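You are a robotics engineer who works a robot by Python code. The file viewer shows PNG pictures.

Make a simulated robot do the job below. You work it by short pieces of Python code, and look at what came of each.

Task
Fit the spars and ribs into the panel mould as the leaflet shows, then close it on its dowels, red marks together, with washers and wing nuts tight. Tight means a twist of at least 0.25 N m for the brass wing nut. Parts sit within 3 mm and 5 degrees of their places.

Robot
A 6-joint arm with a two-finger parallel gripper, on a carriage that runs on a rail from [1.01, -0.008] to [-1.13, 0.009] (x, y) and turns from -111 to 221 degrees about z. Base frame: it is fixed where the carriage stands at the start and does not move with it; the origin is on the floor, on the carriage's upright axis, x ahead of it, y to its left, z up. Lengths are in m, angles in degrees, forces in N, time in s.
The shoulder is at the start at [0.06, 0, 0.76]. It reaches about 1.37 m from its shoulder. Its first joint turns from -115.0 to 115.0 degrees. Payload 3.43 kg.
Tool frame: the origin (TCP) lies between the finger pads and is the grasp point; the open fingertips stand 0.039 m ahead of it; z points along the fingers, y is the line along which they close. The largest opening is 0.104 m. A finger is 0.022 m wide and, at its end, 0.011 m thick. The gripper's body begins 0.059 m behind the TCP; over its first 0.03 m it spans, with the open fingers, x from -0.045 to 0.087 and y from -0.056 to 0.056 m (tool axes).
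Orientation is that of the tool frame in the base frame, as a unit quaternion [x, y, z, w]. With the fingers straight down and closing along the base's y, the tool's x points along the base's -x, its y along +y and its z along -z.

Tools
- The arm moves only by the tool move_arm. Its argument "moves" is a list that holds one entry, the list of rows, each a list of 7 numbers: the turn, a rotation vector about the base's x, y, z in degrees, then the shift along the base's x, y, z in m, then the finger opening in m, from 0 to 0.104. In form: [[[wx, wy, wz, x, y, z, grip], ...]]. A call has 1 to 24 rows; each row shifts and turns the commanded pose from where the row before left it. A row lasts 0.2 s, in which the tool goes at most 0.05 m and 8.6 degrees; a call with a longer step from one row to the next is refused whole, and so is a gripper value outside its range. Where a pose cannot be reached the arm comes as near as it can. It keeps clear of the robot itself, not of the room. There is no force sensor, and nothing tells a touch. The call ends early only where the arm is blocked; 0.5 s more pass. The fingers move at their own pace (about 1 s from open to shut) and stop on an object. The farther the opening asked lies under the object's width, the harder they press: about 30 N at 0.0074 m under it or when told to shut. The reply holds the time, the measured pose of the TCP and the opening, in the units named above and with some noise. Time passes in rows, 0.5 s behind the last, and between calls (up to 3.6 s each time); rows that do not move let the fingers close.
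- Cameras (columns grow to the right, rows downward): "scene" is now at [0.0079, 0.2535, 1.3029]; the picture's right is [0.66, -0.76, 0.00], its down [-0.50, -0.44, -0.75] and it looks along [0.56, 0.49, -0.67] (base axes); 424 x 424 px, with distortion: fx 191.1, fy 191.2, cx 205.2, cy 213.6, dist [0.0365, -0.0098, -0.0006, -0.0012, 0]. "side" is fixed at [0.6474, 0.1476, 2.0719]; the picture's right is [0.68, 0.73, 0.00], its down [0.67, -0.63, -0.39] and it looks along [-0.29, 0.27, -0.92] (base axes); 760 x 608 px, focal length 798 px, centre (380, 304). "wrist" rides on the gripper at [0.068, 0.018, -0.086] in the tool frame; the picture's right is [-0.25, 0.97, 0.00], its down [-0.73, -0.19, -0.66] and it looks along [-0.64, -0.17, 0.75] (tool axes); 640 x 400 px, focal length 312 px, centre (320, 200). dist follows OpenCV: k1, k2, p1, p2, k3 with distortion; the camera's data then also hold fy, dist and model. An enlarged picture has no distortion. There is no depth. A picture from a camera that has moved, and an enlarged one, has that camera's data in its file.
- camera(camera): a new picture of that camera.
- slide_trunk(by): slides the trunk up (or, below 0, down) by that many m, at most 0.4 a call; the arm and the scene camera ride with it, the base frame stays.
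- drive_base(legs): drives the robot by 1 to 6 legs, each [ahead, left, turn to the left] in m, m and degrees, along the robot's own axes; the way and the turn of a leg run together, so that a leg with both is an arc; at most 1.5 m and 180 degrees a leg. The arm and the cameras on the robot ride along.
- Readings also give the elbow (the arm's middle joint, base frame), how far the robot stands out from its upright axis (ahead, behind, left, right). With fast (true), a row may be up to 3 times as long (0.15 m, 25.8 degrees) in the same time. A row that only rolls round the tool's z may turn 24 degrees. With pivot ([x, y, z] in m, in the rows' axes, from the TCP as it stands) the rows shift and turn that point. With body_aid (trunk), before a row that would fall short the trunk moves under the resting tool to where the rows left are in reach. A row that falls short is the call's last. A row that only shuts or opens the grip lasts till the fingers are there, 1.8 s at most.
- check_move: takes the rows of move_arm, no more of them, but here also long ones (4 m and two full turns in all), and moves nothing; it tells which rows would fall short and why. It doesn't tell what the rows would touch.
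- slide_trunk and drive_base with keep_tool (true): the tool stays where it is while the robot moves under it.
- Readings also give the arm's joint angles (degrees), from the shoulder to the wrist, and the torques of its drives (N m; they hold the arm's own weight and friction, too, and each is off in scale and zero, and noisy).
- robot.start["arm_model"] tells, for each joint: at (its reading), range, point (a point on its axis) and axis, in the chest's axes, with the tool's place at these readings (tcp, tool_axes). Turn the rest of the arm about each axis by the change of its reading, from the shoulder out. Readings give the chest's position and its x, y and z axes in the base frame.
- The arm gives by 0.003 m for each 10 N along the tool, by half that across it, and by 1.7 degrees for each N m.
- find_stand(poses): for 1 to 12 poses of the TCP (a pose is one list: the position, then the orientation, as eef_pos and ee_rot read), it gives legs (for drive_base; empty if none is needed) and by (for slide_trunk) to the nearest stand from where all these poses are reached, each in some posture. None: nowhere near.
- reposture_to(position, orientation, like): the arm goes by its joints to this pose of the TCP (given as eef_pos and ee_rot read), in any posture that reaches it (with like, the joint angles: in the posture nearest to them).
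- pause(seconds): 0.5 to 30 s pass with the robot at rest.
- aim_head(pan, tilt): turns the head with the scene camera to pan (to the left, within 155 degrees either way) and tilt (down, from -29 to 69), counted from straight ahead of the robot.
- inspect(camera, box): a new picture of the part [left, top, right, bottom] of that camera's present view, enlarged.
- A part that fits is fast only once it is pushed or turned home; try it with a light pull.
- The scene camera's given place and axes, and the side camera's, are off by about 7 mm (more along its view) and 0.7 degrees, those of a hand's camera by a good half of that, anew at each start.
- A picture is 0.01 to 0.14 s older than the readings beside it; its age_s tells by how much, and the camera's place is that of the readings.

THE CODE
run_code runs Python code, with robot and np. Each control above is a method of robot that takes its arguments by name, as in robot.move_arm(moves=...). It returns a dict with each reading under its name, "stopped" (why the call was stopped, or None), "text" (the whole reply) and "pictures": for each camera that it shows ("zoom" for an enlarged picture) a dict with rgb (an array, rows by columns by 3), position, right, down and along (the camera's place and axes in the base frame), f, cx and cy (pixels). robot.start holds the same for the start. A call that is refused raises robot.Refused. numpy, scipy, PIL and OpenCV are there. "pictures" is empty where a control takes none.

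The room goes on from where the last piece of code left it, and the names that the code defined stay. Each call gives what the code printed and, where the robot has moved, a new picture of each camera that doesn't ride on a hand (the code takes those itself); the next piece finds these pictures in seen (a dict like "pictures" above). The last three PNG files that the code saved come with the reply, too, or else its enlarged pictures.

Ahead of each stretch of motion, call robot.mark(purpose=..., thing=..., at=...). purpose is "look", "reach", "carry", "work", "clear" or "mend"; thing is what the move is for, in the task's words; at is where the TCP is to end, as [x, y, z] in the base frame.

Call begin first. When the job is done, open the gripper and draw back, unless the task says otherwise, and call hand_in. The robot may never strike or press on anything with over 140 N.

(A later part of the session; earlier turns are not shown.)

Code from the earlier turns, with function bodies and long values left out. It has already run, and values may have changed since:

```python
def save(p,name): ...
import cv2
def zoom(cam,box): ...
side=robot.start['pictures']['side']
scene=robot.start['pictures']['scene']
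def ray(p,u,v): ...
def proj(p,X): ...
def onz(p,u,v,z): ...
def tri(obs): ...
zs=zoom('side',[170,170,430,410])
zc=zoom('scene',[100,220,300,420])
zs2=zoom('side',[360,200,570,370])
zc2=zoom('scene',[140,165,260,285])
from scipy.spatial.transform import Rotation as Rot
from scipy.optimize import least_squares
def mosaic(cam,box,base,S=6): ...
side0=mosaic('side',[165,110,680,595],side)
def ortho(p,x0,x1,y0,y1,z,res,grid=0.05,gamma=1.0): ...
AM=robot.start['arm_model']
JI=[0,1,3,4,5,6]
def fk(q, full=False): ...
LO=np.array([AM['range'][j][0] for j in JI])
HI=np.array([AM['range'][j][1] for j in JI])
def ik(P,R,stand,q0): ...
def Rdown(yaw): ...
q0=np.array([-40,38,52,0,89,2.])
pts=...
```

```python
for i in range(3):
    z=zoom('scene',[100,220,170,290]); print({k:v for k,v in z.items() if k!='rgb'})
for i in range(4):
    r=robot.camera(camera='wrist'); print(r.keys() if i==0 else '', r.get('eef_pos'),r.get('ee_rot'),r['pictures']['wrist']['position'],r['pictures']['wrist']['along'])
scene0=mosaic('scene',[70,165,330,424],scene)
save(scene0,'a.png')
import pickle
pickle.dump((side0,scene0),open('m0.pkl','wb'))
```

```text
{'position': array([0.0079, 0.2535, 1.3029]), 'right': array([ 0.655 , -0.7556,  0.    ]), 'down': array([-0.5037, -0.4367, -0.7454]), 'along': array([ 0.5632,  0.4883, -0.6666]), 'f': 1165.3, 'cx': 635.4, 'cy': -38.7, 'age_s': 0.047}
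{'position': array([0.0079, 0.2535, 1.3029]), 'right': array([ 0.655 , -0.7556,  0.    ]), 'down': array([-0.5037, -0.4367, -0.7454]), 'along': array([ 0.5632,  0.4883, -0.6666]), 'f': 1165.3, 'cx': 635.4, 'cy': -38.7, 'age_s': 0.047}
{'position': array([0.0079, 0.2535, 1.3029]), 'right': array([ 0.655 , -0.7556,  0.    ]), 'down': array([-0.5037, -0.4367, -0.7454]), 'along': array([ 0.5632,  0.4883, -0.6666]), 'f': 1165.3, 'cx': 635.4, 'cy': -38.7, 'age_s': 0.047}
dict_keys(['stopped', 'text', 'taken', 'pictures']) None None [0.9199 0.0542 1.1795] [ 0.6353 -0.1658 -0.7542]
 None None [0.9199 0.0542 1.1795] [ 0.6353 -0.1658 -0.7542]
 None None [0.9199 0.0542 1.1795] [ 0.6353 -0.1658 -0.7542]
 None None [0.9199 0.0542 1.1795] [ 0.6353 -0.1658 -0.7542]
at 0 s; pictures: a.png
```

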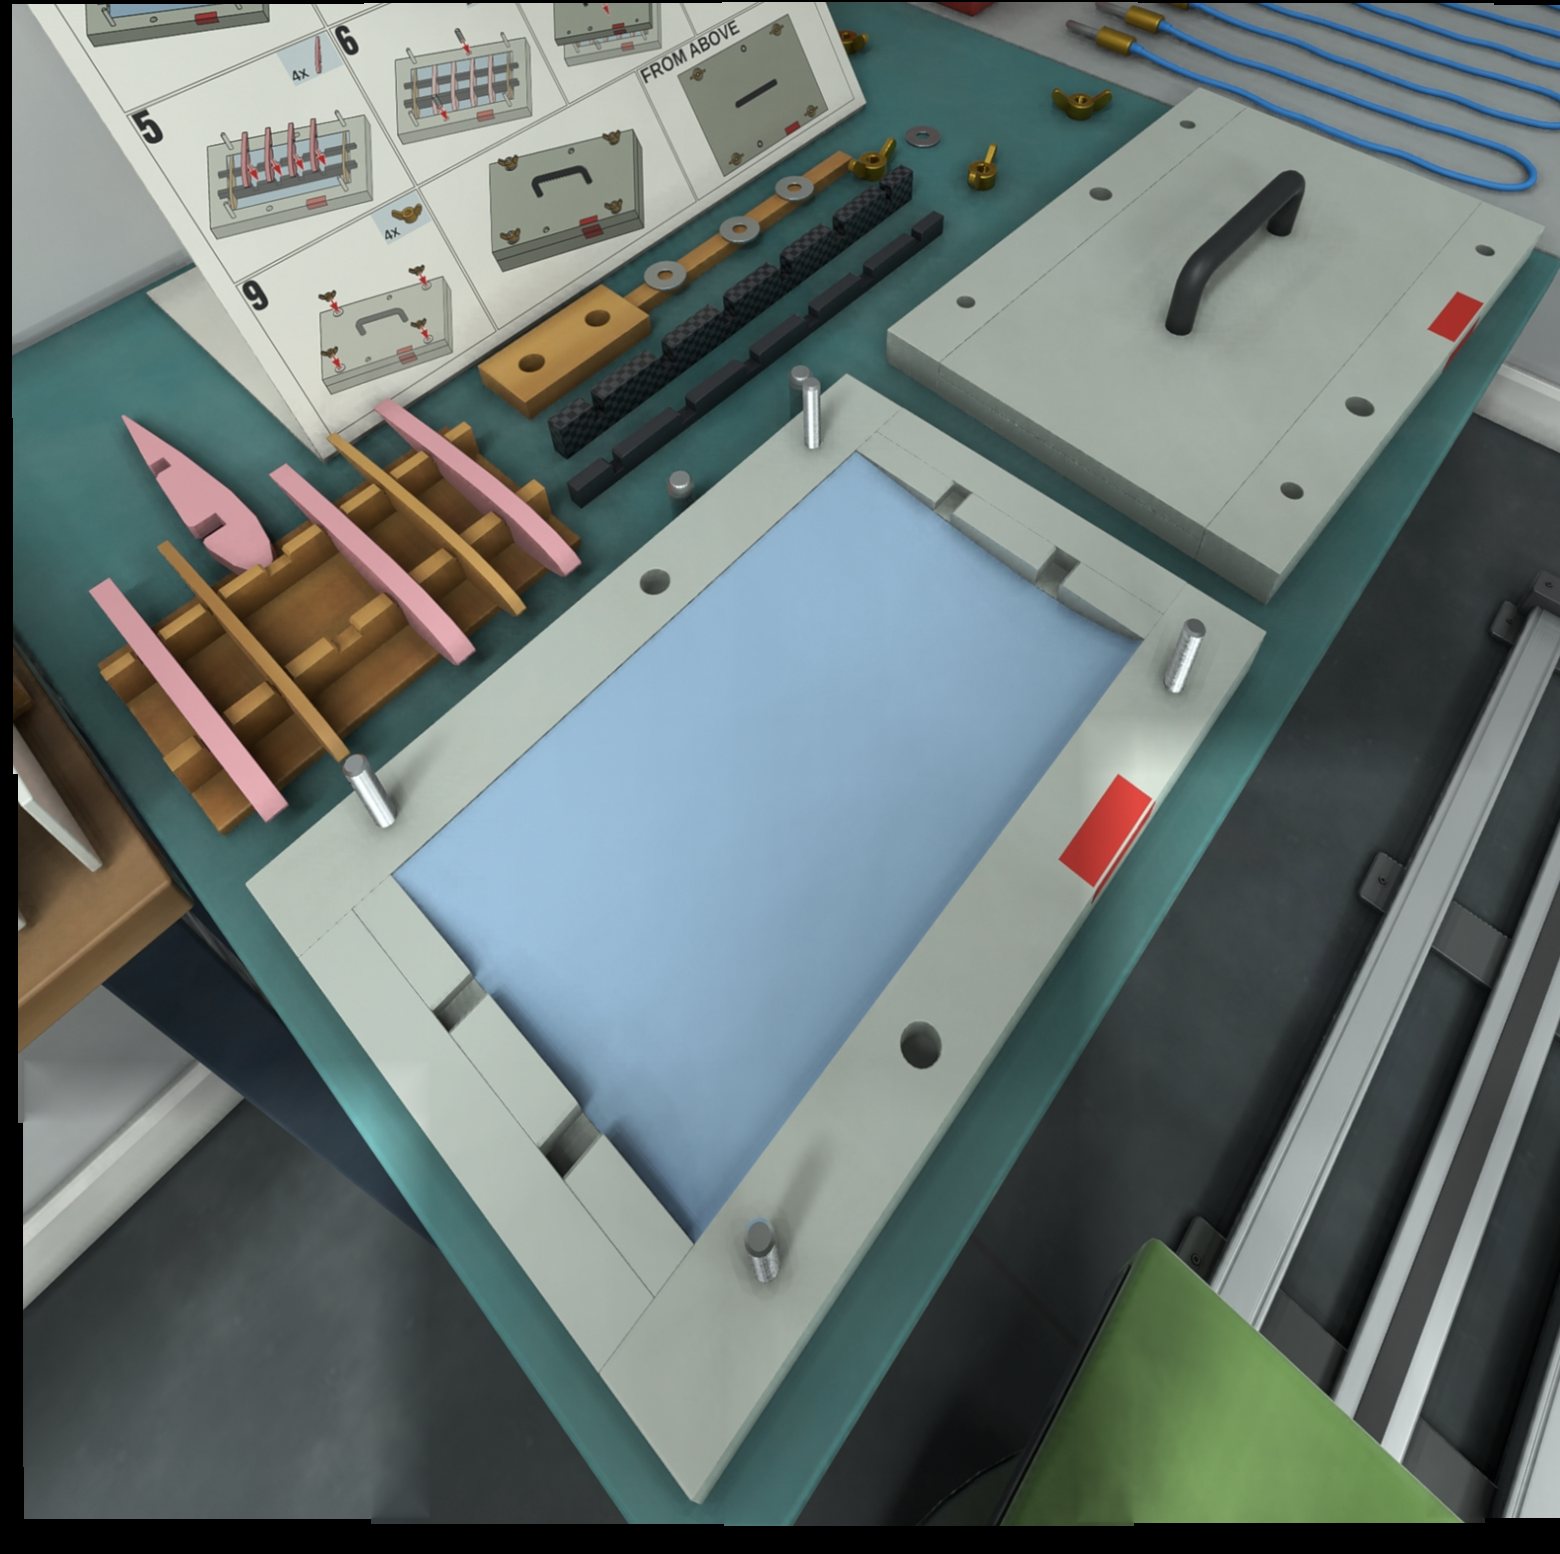

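```python
def sheet(p,pts,name,half=40,mag=4,cols=5,gamma=1.0,extra=None):
    tiles=[]
    img=p['rgb']
    for n,(u,v) in pts.items():
        M=np.float32([[1/mag,0,u-half+0.5/mag-0.5],[0,1/mag,v-half+0.5/mag-0.5]])
        t=cv2.warpAffine(img,M,(2*half*mag,2*half*mag),flags=cv2.INTER_CUBIC|cv2.WARP_INVERSE_MAP)
        if gamma!=1: t=(255*(t/255.)**gamma).astype(np.uint8)
        c=half*mag
        for d in (-1,1):
            cv2.line(t,(c+d*5,c),(c+d*18,c),(255,0,0),1);cv2.line(t,(c,c+d*5),(c,c+d*18),(255,0,0),1)
        cv2.putText(t,'%s %.1f %.1f'%(n,u,v),(3,14),0,0.45,(255,255,0),1)
        t[:,-1]=0;t[-1]=0
        tiles.append(t)
    while len(tiles)%cols: tiles.append(np.zeros_like(tiles[0]))
    save(np.vstack([np.hstack(tiles[i:i+cols]) for i in range(0,len(tiles),cols)]),name)
def crop(p,x0,y0,x1,y1,mag=1,gamma=1.0):
    q=dict(p);im=p['rgb'][y0:y1,x0:x1]
    if mag!=1: im=cv2.resize(im,None,fx=mag,fy=mag,interpolation=cv2.INTER_CUBIC if mag>1 else cv2.INTER_AREA)
    if gamma!=1: im=(255*(im/255.)**gamma).astype(np.uint8)
    q['rgb']=im;q['f']=p['f']*mag;q['cx']=(p['cx']-x0)*mag;q['cy']=(p['cy']-y0)*mag
    return q
save(crop(side0,50,400,1550,1800),'a.png')
save(crop(side0,750,50,2100,1400,1,0.7),'b.png')
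```

```text
at 0 s; pictures: a.png, b.png
```

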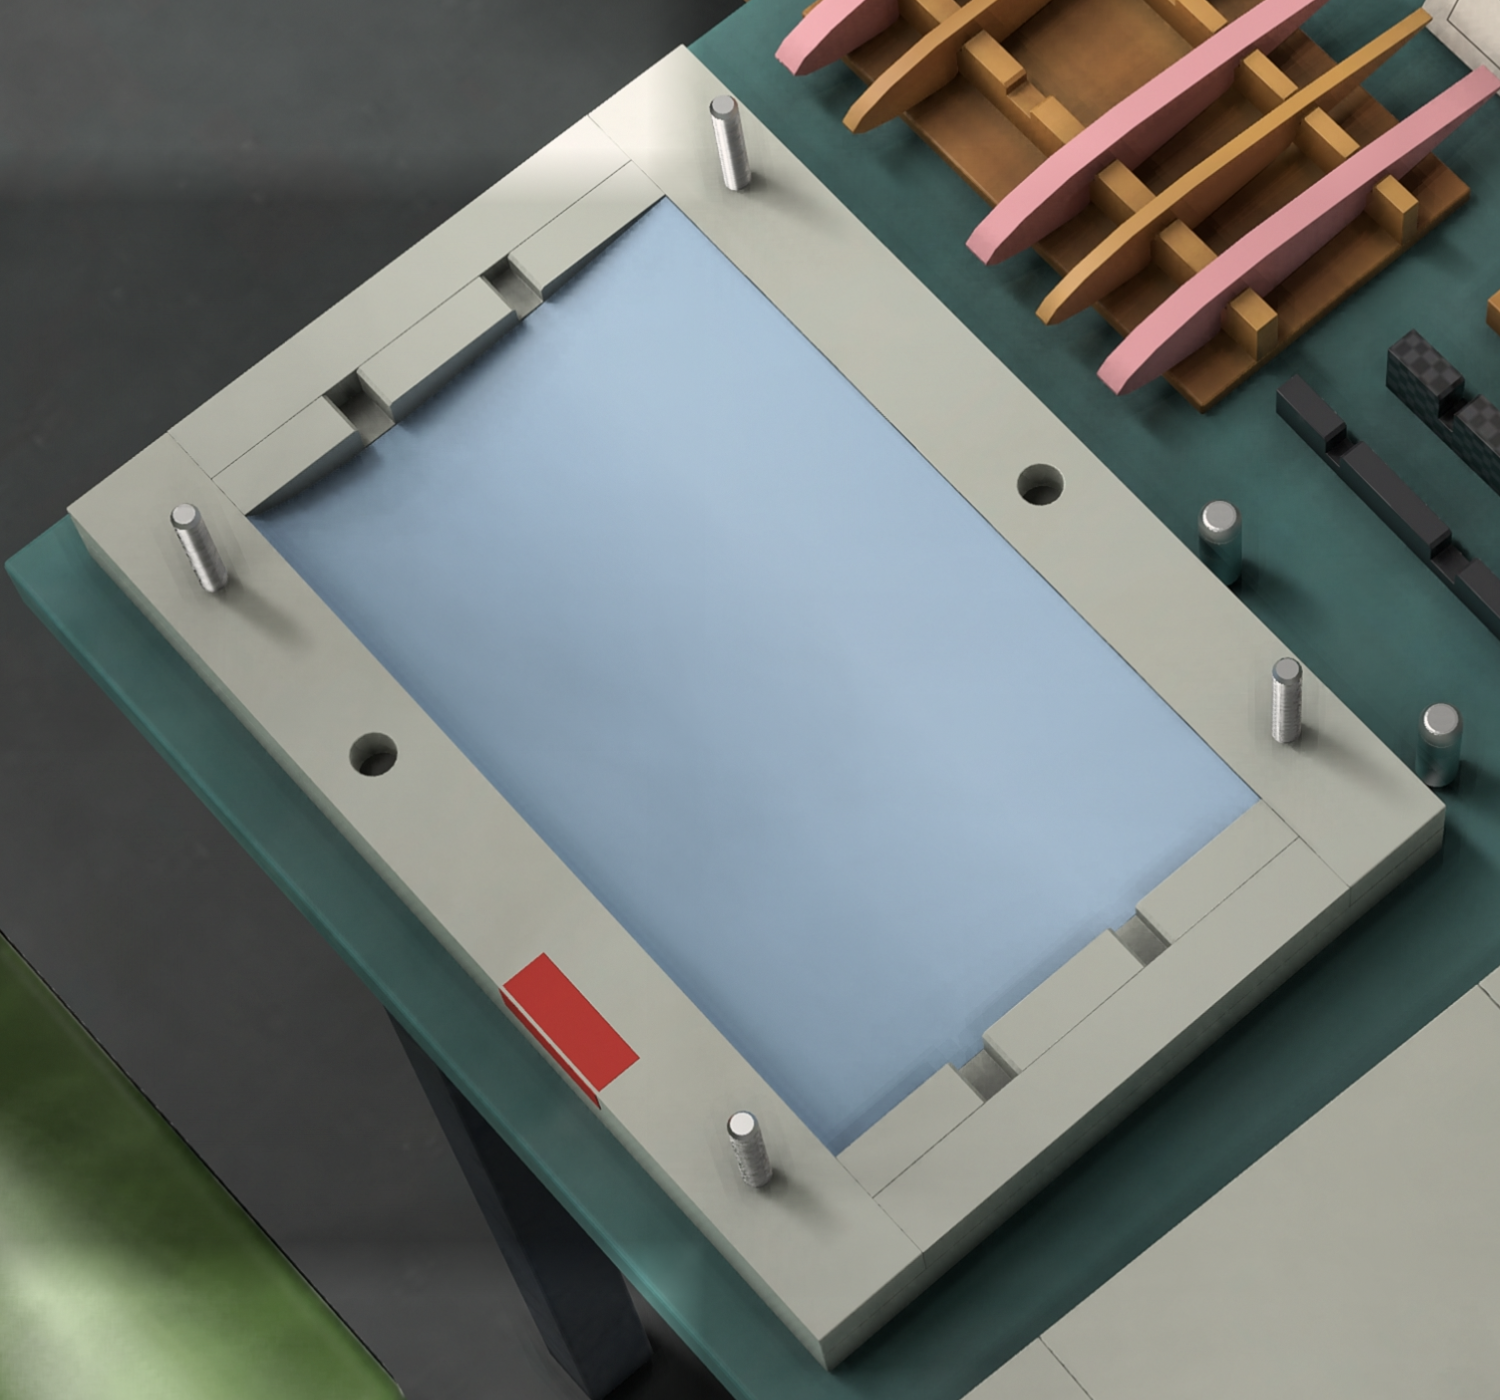

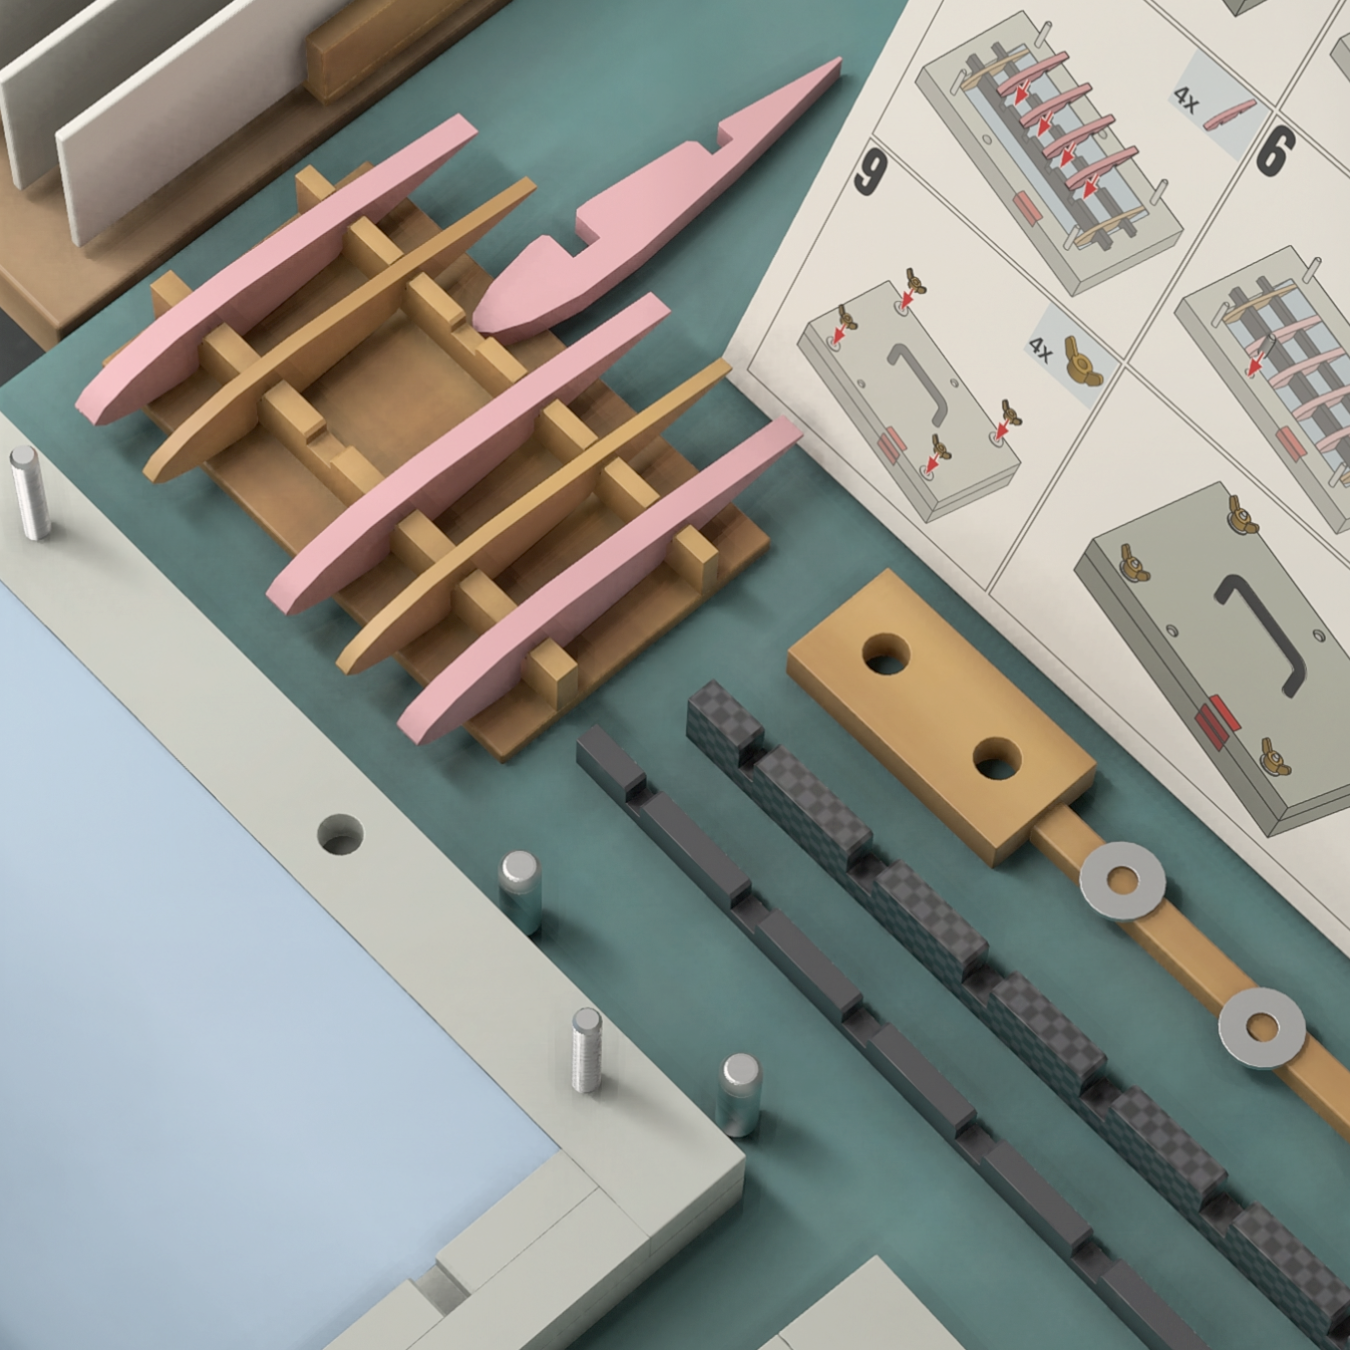

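```python
def corr(p,c):
    # camera correction in the camera's own axes: c[:3] shift, c[3:] rotvec
    Rm=np.stack([p['right'],p['down'],p['along']],1)
    U,_,Vt=np.linalg.svd(Rm);Rm=U@Vt
    R2=Rm@Rot.from_rotvec(c[3:6]).as_matrix()
    q=dict(p);q['position']=p['position']+Rm@c[:3];q['right'],q['down'],q['along']=R2.T
    return q
def Rz(a): return Rot.from_euler('z',a,degrees=True).as_matrix()
sp=dict(FL=(682,44),FR=(1445,805),NR=(821,1341),NL=(67,509),hF=(1040,484),hN=(373,754),cFL=(665,196),cFR=(1260,799),cNR=(835,1156),cNL=(246,516),
 r1=(544,953),r2=(640,1058),r3=(600,1091),r4=(503,986),sFL=(724,105),sFR=(1287,668),sNR=(742,1124),sNL=(185,515),
 LRof=(507,257),LRon=(480,277),LRif=(542,293),LRin=(515,312),LFof=(357,369),LFon=(324,394),LFif=(391,406),LFin=(358,431),
 RRif=(1137,907),RRin=(1110,929),RRof=(1171,946),RRon=(1144,967),RFif=(984,1035),RFin=(950,1063),RFof=(1018,1073),RFon=(985,1102),FRb=(1443,836),NRb=(829,1371))
sp={k:(u+50,v+400) for k,(u,v) in sp.items()}
cp=dict(FL=(246,884),FR=(847,374),NR=(1266,632),NL=(698,1501),hF=(654,581),hN=(921,1045),cFL=(392,875),cFR=(856,451),cNR=(1144,638),cNL=(694,1244),
 r1=(1059,859),r2=(1118,774),r3=(1153,797),r4=(1094,886),sFL=(356,765),sFR=(811,384),sNR=(1194,627),sNL=(761,1237),
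 LRof=(433,1011),LRon=(448,1030),LRif=(473,974),LRin=(488,992),LFof=(540,1148),LFon=(564,1178),LFif=(580,1106),LFin=(603,1134),
 RRif=(936,501),RRin=(952,512),RRof=(955,482),RRon=(972,493),RFif=(1039,568),RFin=(1061,583),RFof=(1057,547),RFon=(1080,561))
MP0=dict(x=0.16,y=0.41,z=0.885,yaw=-1,L=0.164,W=0.111,hx=0.031,hy=0.093,cx=0.126,cy=0.075,sx=0.118,sy=0.093,sh=0.04,nx=0.141,yR=0.025,wR=0.0045,yF=-0.03,wF=0.0055,r0=0.03,r1=0.07,ry0=-0.11,ry1=-0.095,H=0.03)
def mould_local(m):
    d={}
    for a,sy in(('F',1),('N',-1)):
        for b,sx in(('L',-1),('R',1)):
            d[a+b]=(sx*m['L'],sy*m['W'],0);d[a+b+'b']=(sx*m['L'],sy*m['W'],-m['H']);d['c'+a+b]=(sx*m['cx'],sy*m['cy'],0);d['s'+a+b]=(sx*m['sx'],sy*m['sy'],m['sh'])
    d['hF']=(m['hx'],m['hy'],0);d['hN']=(-m['hx'],-m['hy'],0)
    d['r1']=(m['r0'],m['ry1'],0);d['r2']=(m['r1'],m['ry1'],0);d['r3']=(m['r1'],m['ry0'],0);d['r4']=(m['r0'],m['ry0'],0)
    for a,sx in(('L',-1),('R',1)):
        for b in 'RF':
            for c,x in(('o',m['nx']),('i',m['cx'])):
                for e,s in(('f',1),('n',-1)):
                    d[a+b+c+e]=(sx*x,m['y'+b]+s*m['w'+b],0)
    return d
def mould_pts(m):
    R=Rz(m['yaw']);o=np.array([m['x'],m['y'],m['z']])
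    return {k:o+R@np.array(v) for k,v in mould_local(m).items()}
keys=list(MP0)
sig=np.array([.005,.005,.01,.009,.009,.009])
def f(v):
    m=dict(zip(keys,v));P=mould_pts(m);c1=v[len(keys):len(keys)+6];c2=v[len(keys)+6:]
    r=[c1/sig,c2/sig]
    for p,o in((corr(side0,c1),sp),(corr(scene0,c2),cp)):
        r.append((proj(p,np.array([P[k] for k in o]))-np.array(list(o.values()))).ravel()/0.8)
    return np.concatenate(r)
s=least_squares(f,np.r_[list(MP0.values()),np.zeros(12)],loss='soft_l1',x_scale='jac')
MP=dict(zip(keys,s.x));print({k:round(v,4) for k,v in MP.items()});cS=s.x[len(keys):len(keys)+6];cC0=s.x[len(keys)+6:];print(cS,cC0)
print(np.round(s.fun[12:]*0.8,1))
```

```text
{'x': np.float64(0.1585), 'y': np.float64(0.4043), 'z': np.float64(0.8848), 'yaw': np.float64(-0.2509), 'L': np.float64(0.1604), 'W': np.float64(0.1104), 'hx': np.float64(0.045), 'hy': np.float64(0.0935), 'cx': np.float64(0.1256), 'cy': np.float64(0.0749), 'sx': np.float64(0.1154), 'sy': np.float64(0.0933), 'sh': np.float64(0.0408), 'nx': np.float64(0.1404), 'yR': np.float64(0.0245), 'wR': np.float64(0.0046), 'yF': np.float64(-0.0304), 'wF': np.float64(0.0057), 'r0': np.float64(0.0302), 'r1': np.float64(0.0701), 'ry0': np.float64(-0.1092), 'ry1': np.float64(-0.0955), 'H': np.float64(0.0242)}
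[-0.0031  0.0018 -0.0026 -0.0041 -0.0053 -0.0042] [-0.0023 -0.0018  0.0099 -0.0032 -0.0135  0.0086]
[  1.    0.5   1.3   0.4  -1.8  -0.   -0.    0.2  73.6  72.8   1.3   1.5   0.1  -0.8   1.3   0.2   1.6   0.7   0.3  -0.9   0.4   0.1   0.2   0.2  -0.4   0.6
   1.   -0.1  -0.5   1.2   0.1   1.1  -0.6   0.1   0.1   0.8  -0.4   0.1   1.4  -0.7  -2.5  -1.9  -0.8  -1.6  -0.5   2.1   0.5   1.5  -1.7  -0.1  -0.8  -0.6
  -2.9  -0.8  -1.5  -1.2   0.1  -1.5   1.5  -0.8  -2.2  -0.5  -0.8  -1.1   0.7   0.6   1.1  -0.8   0.1   3.3  -2.1  -4.1  -0.1   0.8  -0.4  -0.4   0.5  -0.6
  -4.2  -0.3  51.5 -43.9   1.2  -0.9  -0.4   0.9   0.7  -0.7   0.1   0.2   0.5  -0.2   0.    0.2   0.3  -0.2  -0.9   1.4  -0.3   0.7  -0.9  -0.3   0.   -0.6
   1.3  -0.6   0.1  -0.7   0.2   0.5   2.2   3.2  -1.6  -1.2   0.4   1.5  -0.2  -0.2   0.5   1.3  -1.5  -3.1   0.2  -1.1  -0.3   1.    0.3   0.8   0.3   0.1
  -0.2  -0.4  -1.1   0.8  -0.    0.9  -0.1  -0.2  -0.2   0.3]
at 0 s; pictures: none, as the robot has not moved
```

```python
from scipy.ndimage import map_coordinates, gaussian_filter1d
def circ(c,r,n=24,R=np.eye(3)):
    a=np.linspace(0,2*np.pi,n+1);r=r*(1+(np.pi/n)**2/3)
    P=np.asarray(c)+np.stack([r*np.cos(a),r*np.sin(a),0*a],1)@R.T
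    return np.stack([P[:-1],P[1:]],1)
def poly(P,closed=True):
    P=np.array(P,float)
    Q=np.roll(P,-1,0)
    S=np.stack([P,Q],1)
    return S if closed else S[:-1]
def cylsil(c0,c1,r,cam):
    c0=np.array(c0,float);c1=np.array(c1,float);a=(c1-c0);a/=np.linalg.norm(a)
    d=cam['position']-c0;d=d-a*(d@a);D=np.linalg.norm(d);d/=D;n=np.cross(a,d);k=r/D
    return np.array([[c0+r*(k*d+s*np.sqrt(1-k*k)*n),c1+r*(k*d+s*np.sqrt(1-k*k)*n)] for s in(1,-1)])
def boxtris(lo,hi):
    V=np.array([[x,y,z] for x in(lo[0],hi[0]) for y in(lo[1],hi[1]) for z in(lo[2],hi[2])])
    F=[(0,1,3),(0,3,2),(4,6,7),(4,7,5),(0,4,5),(0,5,1),(2,3,7),(2,7,6),(0,2,6),(0,6,4),(1,5,7),(1,7,3)]
    return V[np.array(F)]
def occluded(X,o,T,eps=0.0006):
    if T is None or len(T)==0: return np.zeros(len(X),bool)
    d=o-X;L=np.linalg.norm(d,axis=1);d=d/L[:,None]
    e1=T[:,1]-T[:,0];e2=T[:,2]-T[:,0]
    h=np.cross(d[:,None],e2[None]);a=(e1[None]*h).sum(-1);a=np.where(abs(a)<1e-14,1e-14,a)
    s=X[:,None]-T[None,:,0];u=(s*h).sum(-1)/a;q=np.cross(s,e1[None]);v=(d[:,None]*q).sum(-1)/a;t=(e2[None]*q).sum(-1)/a
    return ((u>=0)&(v>=0)&(u+v<=1)&(t>eps)&(t<L[:,None])).any(1)
def prep(p):
    if 'F' not in p: p['F']=np.sqrt(p['rgb'].astype(np.float32)/255.)*255
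    return p['F']
def edgesearch(p,uv,nrm,R,thr=2.5):
    Fi=prep(p);tn=np.stack([-nrm[:,1],nrm[:,0]],1)
    s=np.arange(-R-3,R+3.01,0.5)
    prof=0
    for k in(-2,-1,0,1,2):
        Q=(uv[:,None]+nrm[:,None]*s[None,:,None]+tn[:,None]*k-0.5).astype(np.float32)
        prof=prof+cv2.remap(Fi,Q[...,0],Q[...,1],cv2.INTER_LINEAR,borderMode=cv2.BORDER_REPLICATE)/5
    g=np.linalg.norm(gaussian_filter1d(prof,1.8,axis=1,order=1,mode='nearest'),axis=2)*2
    pk=np.zeros_like(g,bool);pk[:,1:-1]=(g[:,1:-1]>=g[:,:-2])&(g[:,1:-1]>g[:,2:])
    sc=np.where(pk&(abs(s)<=R)[None],g*np.exp(-0.5*(s/(0.7*R))**2)[None],0)
    i=np.clip(sc.argmax(1),1,len(s)-2);j=np.arange(len(uv))
    den=g[j,i-1]-2*g[j,i]+g[j,i+1];off=s[i]+0.5*np.clip(0.5*(g[j,i-1]-g[j,i+1])/np.where(abs(den)<1e-9,-1e-9,den),-1,1)
    ok=(sc[j,i]>0)&(g[j,i]>thr)
    return off,ok,g[j,i]
def measure(cam,S,T,R,step,thr=2.5):
    S=np.asarray(S)
    dep=(S-cam['position'])@cam['along']
    a=proj(cam,S[:,0]);b=proj(cam,S[:,1]);L=np.linalg.norm(b-a,axis=1)
    n=np.where((dep>0.01).all(1)&(L>1.5),np.clip((L/step).astype(int),1,300),0)
    idx=np.repeat(np.arange(len(S)),n)
    if len(idx)==0: return idx,idx*0.,np.zeros((0,2)),np.zeros((0,2))
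    t=np.concatenate([(np.arange(k)+0.5)/k for k in n if k>0])
    X=S[idx,0]*(1-t[:,None])+S[idx,1]*t[:,None];uv=proj(cam,X)
    Hh,Ww=cam['rgb'].shape[:2]
    k=(uv[:,0]>R+4)&(uv[:,0]<Ww-R-4)&(uv[:,1]>R+4)&(uv[:,1]<Hh-R-4)
    if 'mask' in cam: k[k]&=cam['mask'][uv[k,1].astype(int),uv[k,0].astype(int)]
    k[k]&=~occluded(X[k],cam['position'],T)
    idx,t,uv=idx[k],t[k],uv[k]
    if len(idx)==0: return idx,t,uv,uv
    tn=(b-a)[idx]/L[idx,None];nr=np.stack([-tn[:,1],tn[:,0]],1)
    off,ok,g=edgesearch(cam,uv,nr,R,thr)
    return idx[ok],t[ok],(uv+nr*off[:,None])[ok],nr[ok]
def efit(x0,free,build,Rs=(8,5,3),step=8,prior=None,thr=2.5,sig=0.7,verbose=True):
    # build(x,occ)-> list of (cam,segments,tris)
    x=dict(x0)
    def pack(x): return np.concatenate([np.atleast_1d(x[k]).astype(float) for k in free])
    def unpack(v):
        y=dict(x);i=0
        for k in free:
            n=np.size(x0[k]);y[k]=float(v[i]) if np.ndim(x0[k])==0 else v[i:i+n];i+=n
        return y
    for R in Rs:
        ms=[measure(c,S,T,R*c.get('rs',1),step,thr) for c,S,T in build(x)]
        def res(v,split=False):
            y=unpack(v);r=[]
            for (c,S,T),(idx,t,uv,nr) in zip(build(y),ms):
                S=np.asarray(S);X=S[idx,0]*(1-t[:,None])+S[idx,1]*t[:,None]
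                r.append(((proj(c,X)-uv)*nr).sum(1)/c.get('sig',1) if len(idx) else np.zeros(0))
            if split: return r
            r=np.concatenate(r)/sig
            c_=max(1.5,R/2.5)
            r=np.sign(r)*c_*np.sqrt(np.log1p((r/c_)**2))
            return np.r_[r,prior(y)] if prior else r
        s=least_squares(res,pack(x),x_scale='jac',max_nfev=25)
        x=unpack(s.x)
    rr=res(s.x,True)
    try: sd=np.sqrt(np.diag(np.linalg.pinv(s.jac.T@s.jac)))
    except Exception: sd=s.x*0
    x['_sd']=unpack(sd);x['_sd']={k:x['_sd'][k] for k in free};x['_ms']=ms
    if verbose: print('n',[len(r) for r in rr],'med',[round(float(np.median(abs(r))),2) if len(r) else None for r in rr])
    return x
def show(x,keys): print({k:(round(float(x[k]),5) if np.ndim(x[k])==0 else np.round(x[k],5)) for k in keys})
def overlay(cam,S,T=None,name=None,box=None,mag=1,gamma=1.0,col=(255,0,0),step=5):
    S=np.asarray(S)
    if box=='auto':
        uv=proj(cam,S.reshape(-1,3));Hh,Ww=cam['rgb'].shape[:2]
        box=[max(0,int(uv[:,0].min())-40),max(0,int(uv[:,1].min())-40),min(Ww,int(uv[:,0].max())+40),min(Hh,int(uv[:,1].max())+40)]
    c=crop(cam,*(box or [0,0,cam['rgb'].shape[1],cam['rgb'].shape[0]]),mag=mag,gamma=gamma)
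    im=np.ascontiguousarray(c['rgb']).copy()
    dep=(S-cam['position'])@cam['along'];S=S[(dep>0.01).all(1)]
    L=np.linalg.norm(proj(c,S[:,0])-proj(c,S[:,1]),axis=1);n=np.clip((L/step).astype(int),1,600)
    idx=np.repeat(np.arange(len(S)),n);t=np.concatenate([(np.arange(k)+0.5)/k for k in n])
    X=S[idx,0]*(1-t[:,None])+S[idx,1]*t[:,None];X=X[~occluded(X,cam['position'],T)]
    for u,v in proj(c,X):
        if 0<=u<im.shape[1] and 0<=v<im.shape[0]: cv2.circle(im,(int((u-0.5)*16),int((v-0.5)*16)),12,col,-1,cv2.LINE_AA,4)
    if name: save(im,name)
    return im
def xf(S,R,o): return np.asarray(S)@R.T+o
def mould_model(m,cam):
    d=mould_local(m);S=[poly([d[k] for k in('FL','FR','NR','NL')]),poly([d[k] for k in('r1','r2','r3','r4')])[[0,1,3]]]
    S.append(np.array([[d['cFL'],d['cFR']],[d['cNL'],d['cNR']]]))
    for a in 'LR':
        S.append(poly([d['cF'+a],d[a+'Rif'],d[a+'Rof'],d[a+'Ron'],d[a+'Rin'],d[a+'Fif'],d[a+'Fof'],d[a+'Fon'],d[a+'Fin'],d['cN'+a]],False))
    S.append(circ((m['hxF'],m['hy'],0),m['hr']));S.append(circ((m['hxN'],-m['hy'],0),m['hr']))
    R=Rz(m['yaw']);o=np.array([m['x'],m['y'],m['z']])
    S=[xf(s,R,o) for s in S]
    for k in('sFL','sFR','sNR','sNL'):
        top=R@np.array(d[k])+o
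        S.append(circ(top,m['str'],12));S.append(cylsil(top-[0,0,m['sh']-0.003],top-[0,0,0.003],m['sr'],cam))
    return np.concatenate(S)
MP.update(hxF=0.02,hxN=-0.045,hr=0.0064,sr=0.004,str=0.003,cS=cS,cC0=cC0)
mfree=['x','y','z','yaw','L','W','hxF','hxN','hy','hr','cx','cy','sx','sy','sh','sr','str','nx','yR','wR','yF','wF','r0','r1','ry1']
def b(x):
    c1=corr(side0,x['cS']);c2=corr(scene0,x['cC0'])
    return [(c1,mould_model(x,c1),None),(c2,mould_model(x,c2),None)]
prep(side0);prep(scene0)
MP=efit(MP,mfree+['cS','cC0'],b,Rs=(6,4,3),prior=lambda x:np.r_[x['cS']/sig,x['cC0']/sig])
show(MP,mfree+['cS','cC0'])
for (c,S,T),n in zip(b(MP),'ab'): overlay(c,S,T,n+'.png','auto')
```

```text
n [1025, 829] med [0.11, 0.12]
{'x': 0.16154, 'y': 0.40784, 'z': 0.88049, 'yaw': -0.30556, 'L': 0.16123, 'W': 0.11097, 'hxF': 0.02042, 'hxN': -0.04539, 'hy': 0.09391, 'hr': 0.00638, 'cx': 0.126, 'cy': 0.07571, 'sx': 0.11587, 'sy': 0.09382, 'sh': 0.0415, 'sr': 0.00379, 'str': 0.00302, 'nx': 0.14111, 'yR': 0.0244, 'wR': 0.00478, 'yF': -0.03103, 'wF': 0.00584, 'r0': 0.03024, 'r1': 0.07046, 'ry1': -0.09595, 'cS': array([-0.0042,  0.0012, -0.0054, -0.0059, -0.0004, -0.0045]), 'cC0': array([-0.0021, -0.0022,  0.0145, -0.0032, -0.0147,  0.0089])}
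at 0 s; pictures: a.png, b.png
```

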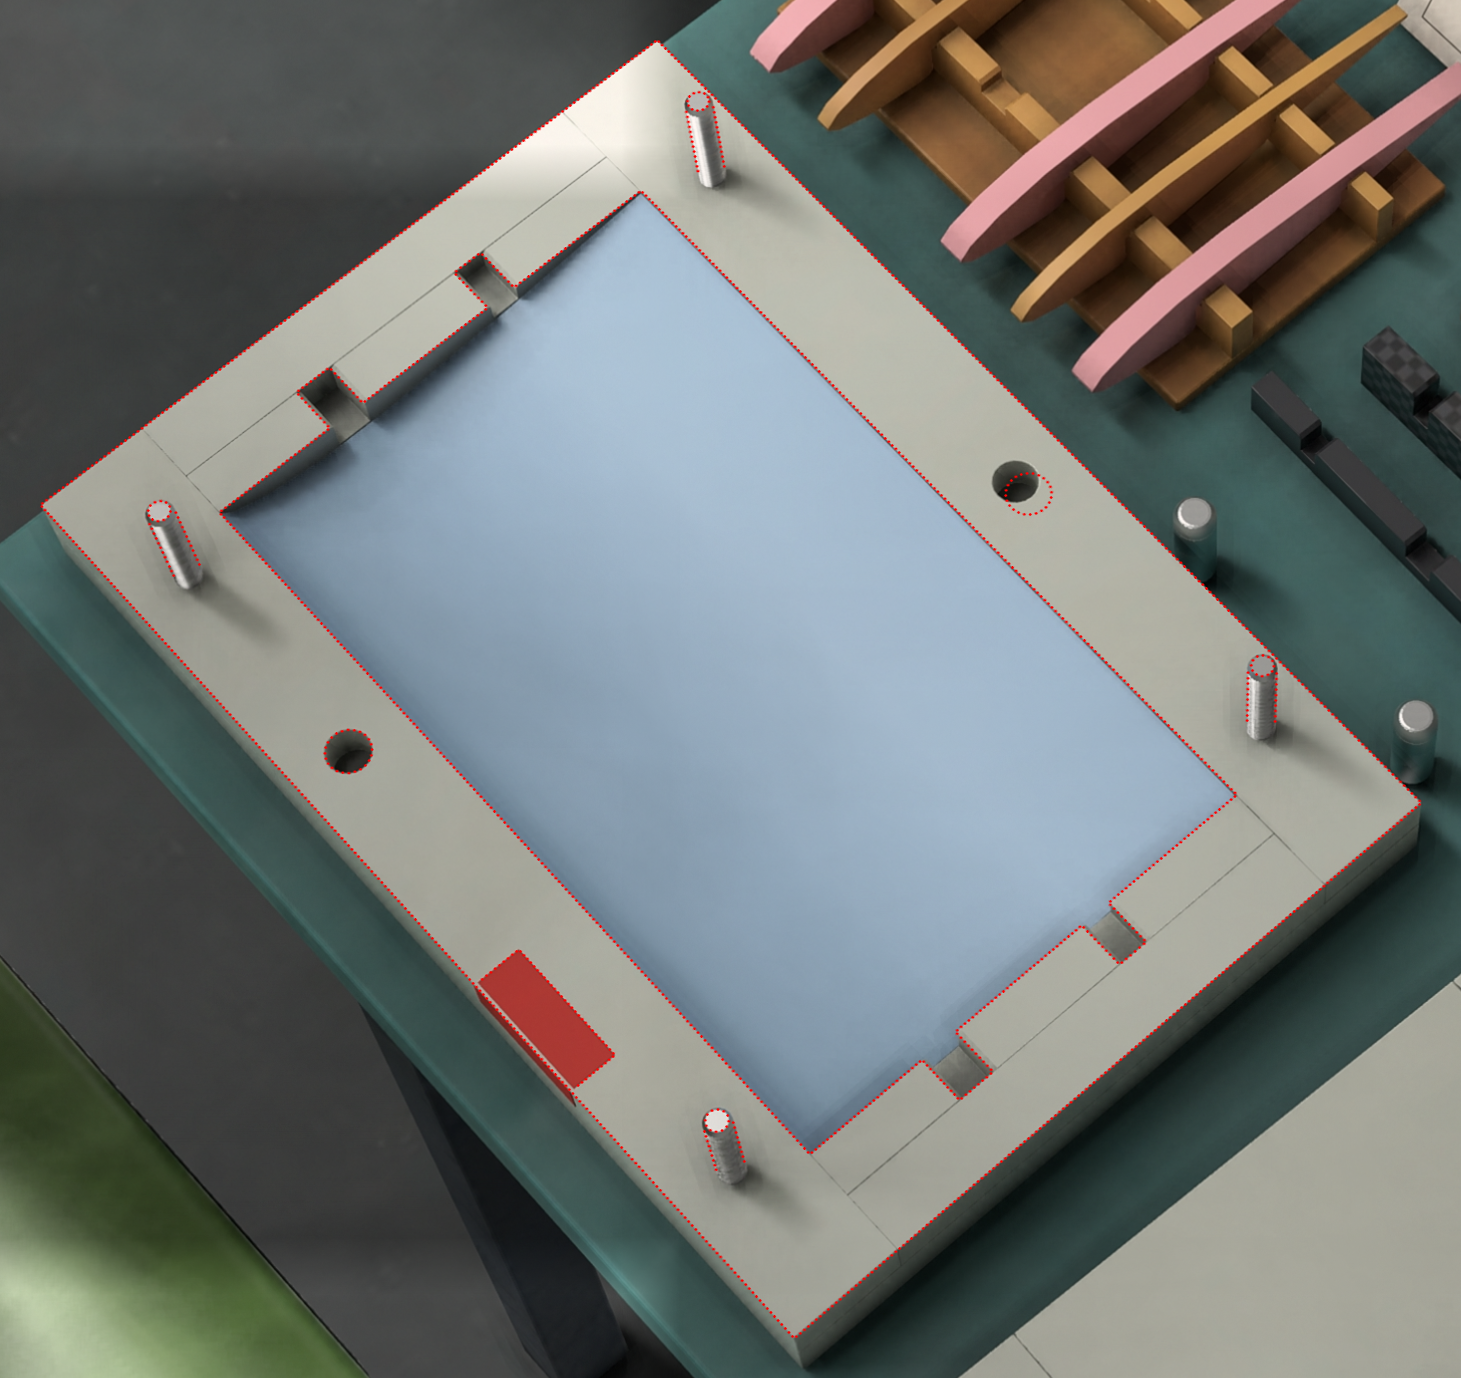

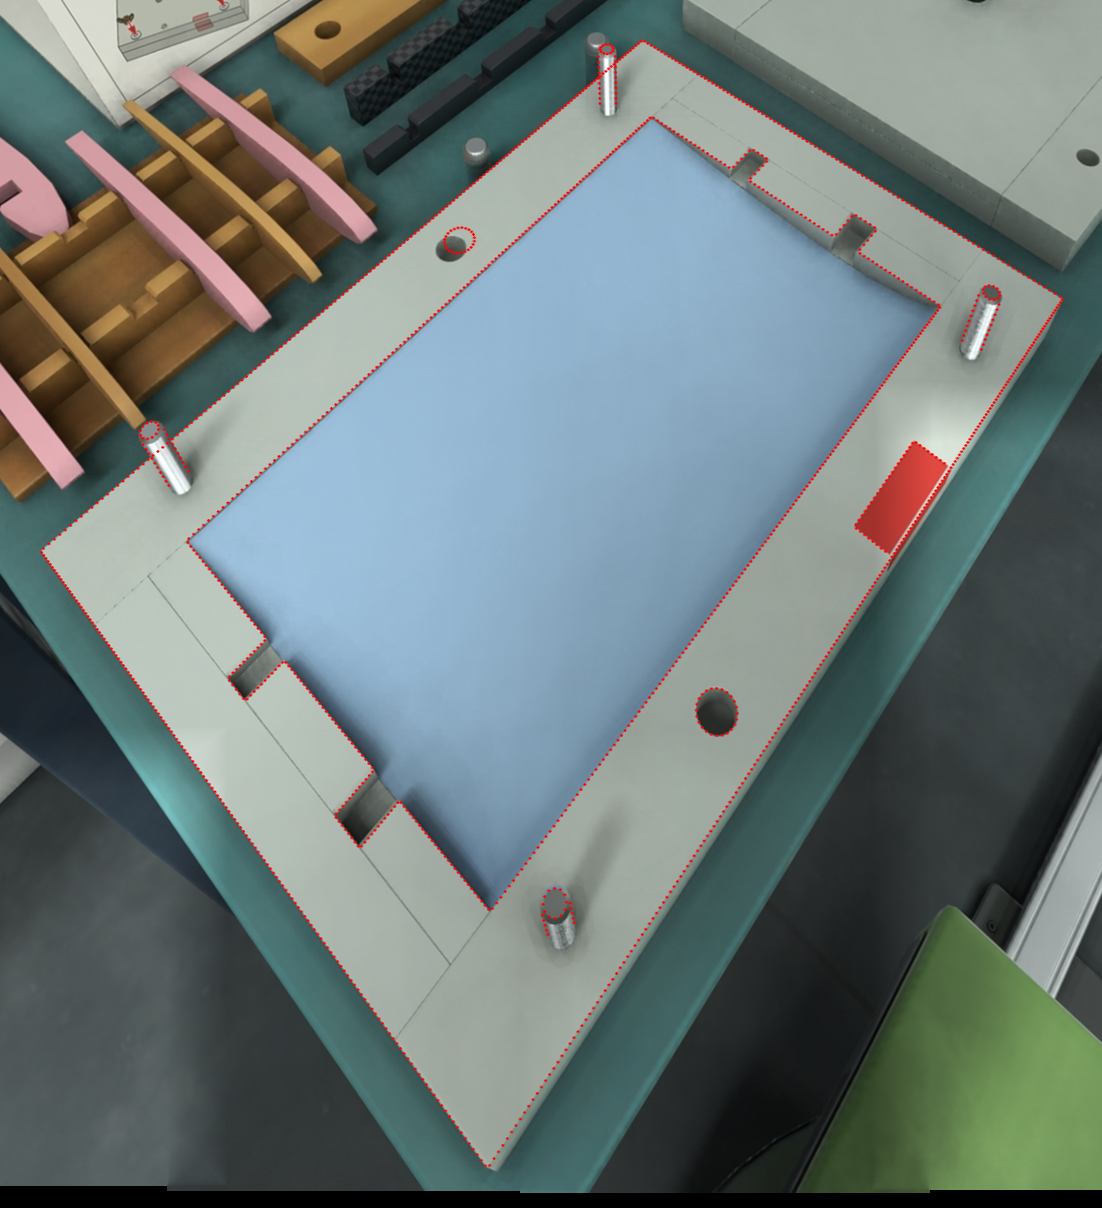

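```python
MP['hxF']=0.0155
MP=efit(MP,mfree+['cS','cC0'],b,Rs=(4,3),prior=lambda x:np.r_[x['cS']/sig,x['cC0']/sig,(x['L']-0.16)/1e-6])
show(MP,mfree+['cS','cC0'])
S0=corr(side0,MP['cS']);C0=corr(scene0,MP['cC0'])
def T2(a,b_,off=(750,50)):
    X,r=tri([(S0,a[0]+off[0],a[1]+off[1]),(C0,*b_)]);return X,round(r[0]*1000,2)
save(crop(side0,1250,650,2350,1600,1.3,0.55),'a.png')
save(crop(scene0,470,120,1020,520,2.5,0.55),'b.png')
save(crop(scene0,70,380,600,850,2.5,0.8),'c.png')
```

```text
n [1044, 848] med [0.11, 0.13]
{'x': 0.16224, 'y': 0.40688, 'z': 0.8845, 'yaw': -0.29495, 'L': 0.16, 'W': 0.11012, 'hxF': 0.015, 'hxN': -0.04505, 'hy': 0.09309, 'hr': 0.00633, 'cx': 0.12504, 'cy': 0.07512, 'sx': 0.11499, 'sy': 0.0931, 'sh': 0.04118, 'sr': 0.00376, 'str': 0.003, 'nx': 0.14003, 'yR': 0.02422, 'wR': 0.00474, 'yF': -0.03079, 'wF': 0.0058, 'r0': 0.03001, 'r1': 0.06992, 'ry1': -0.0952, 'cS': array([-0.0052,  0.0005,  0.0005, -0.0059, -0.0006, -0.0046]), 'cC0': array([-0.001 , -0.0038,  0.0151, -0.0031, -0.0148,  0.0088])}
at 0 s; pictures: a.png, b.png, c.png
```

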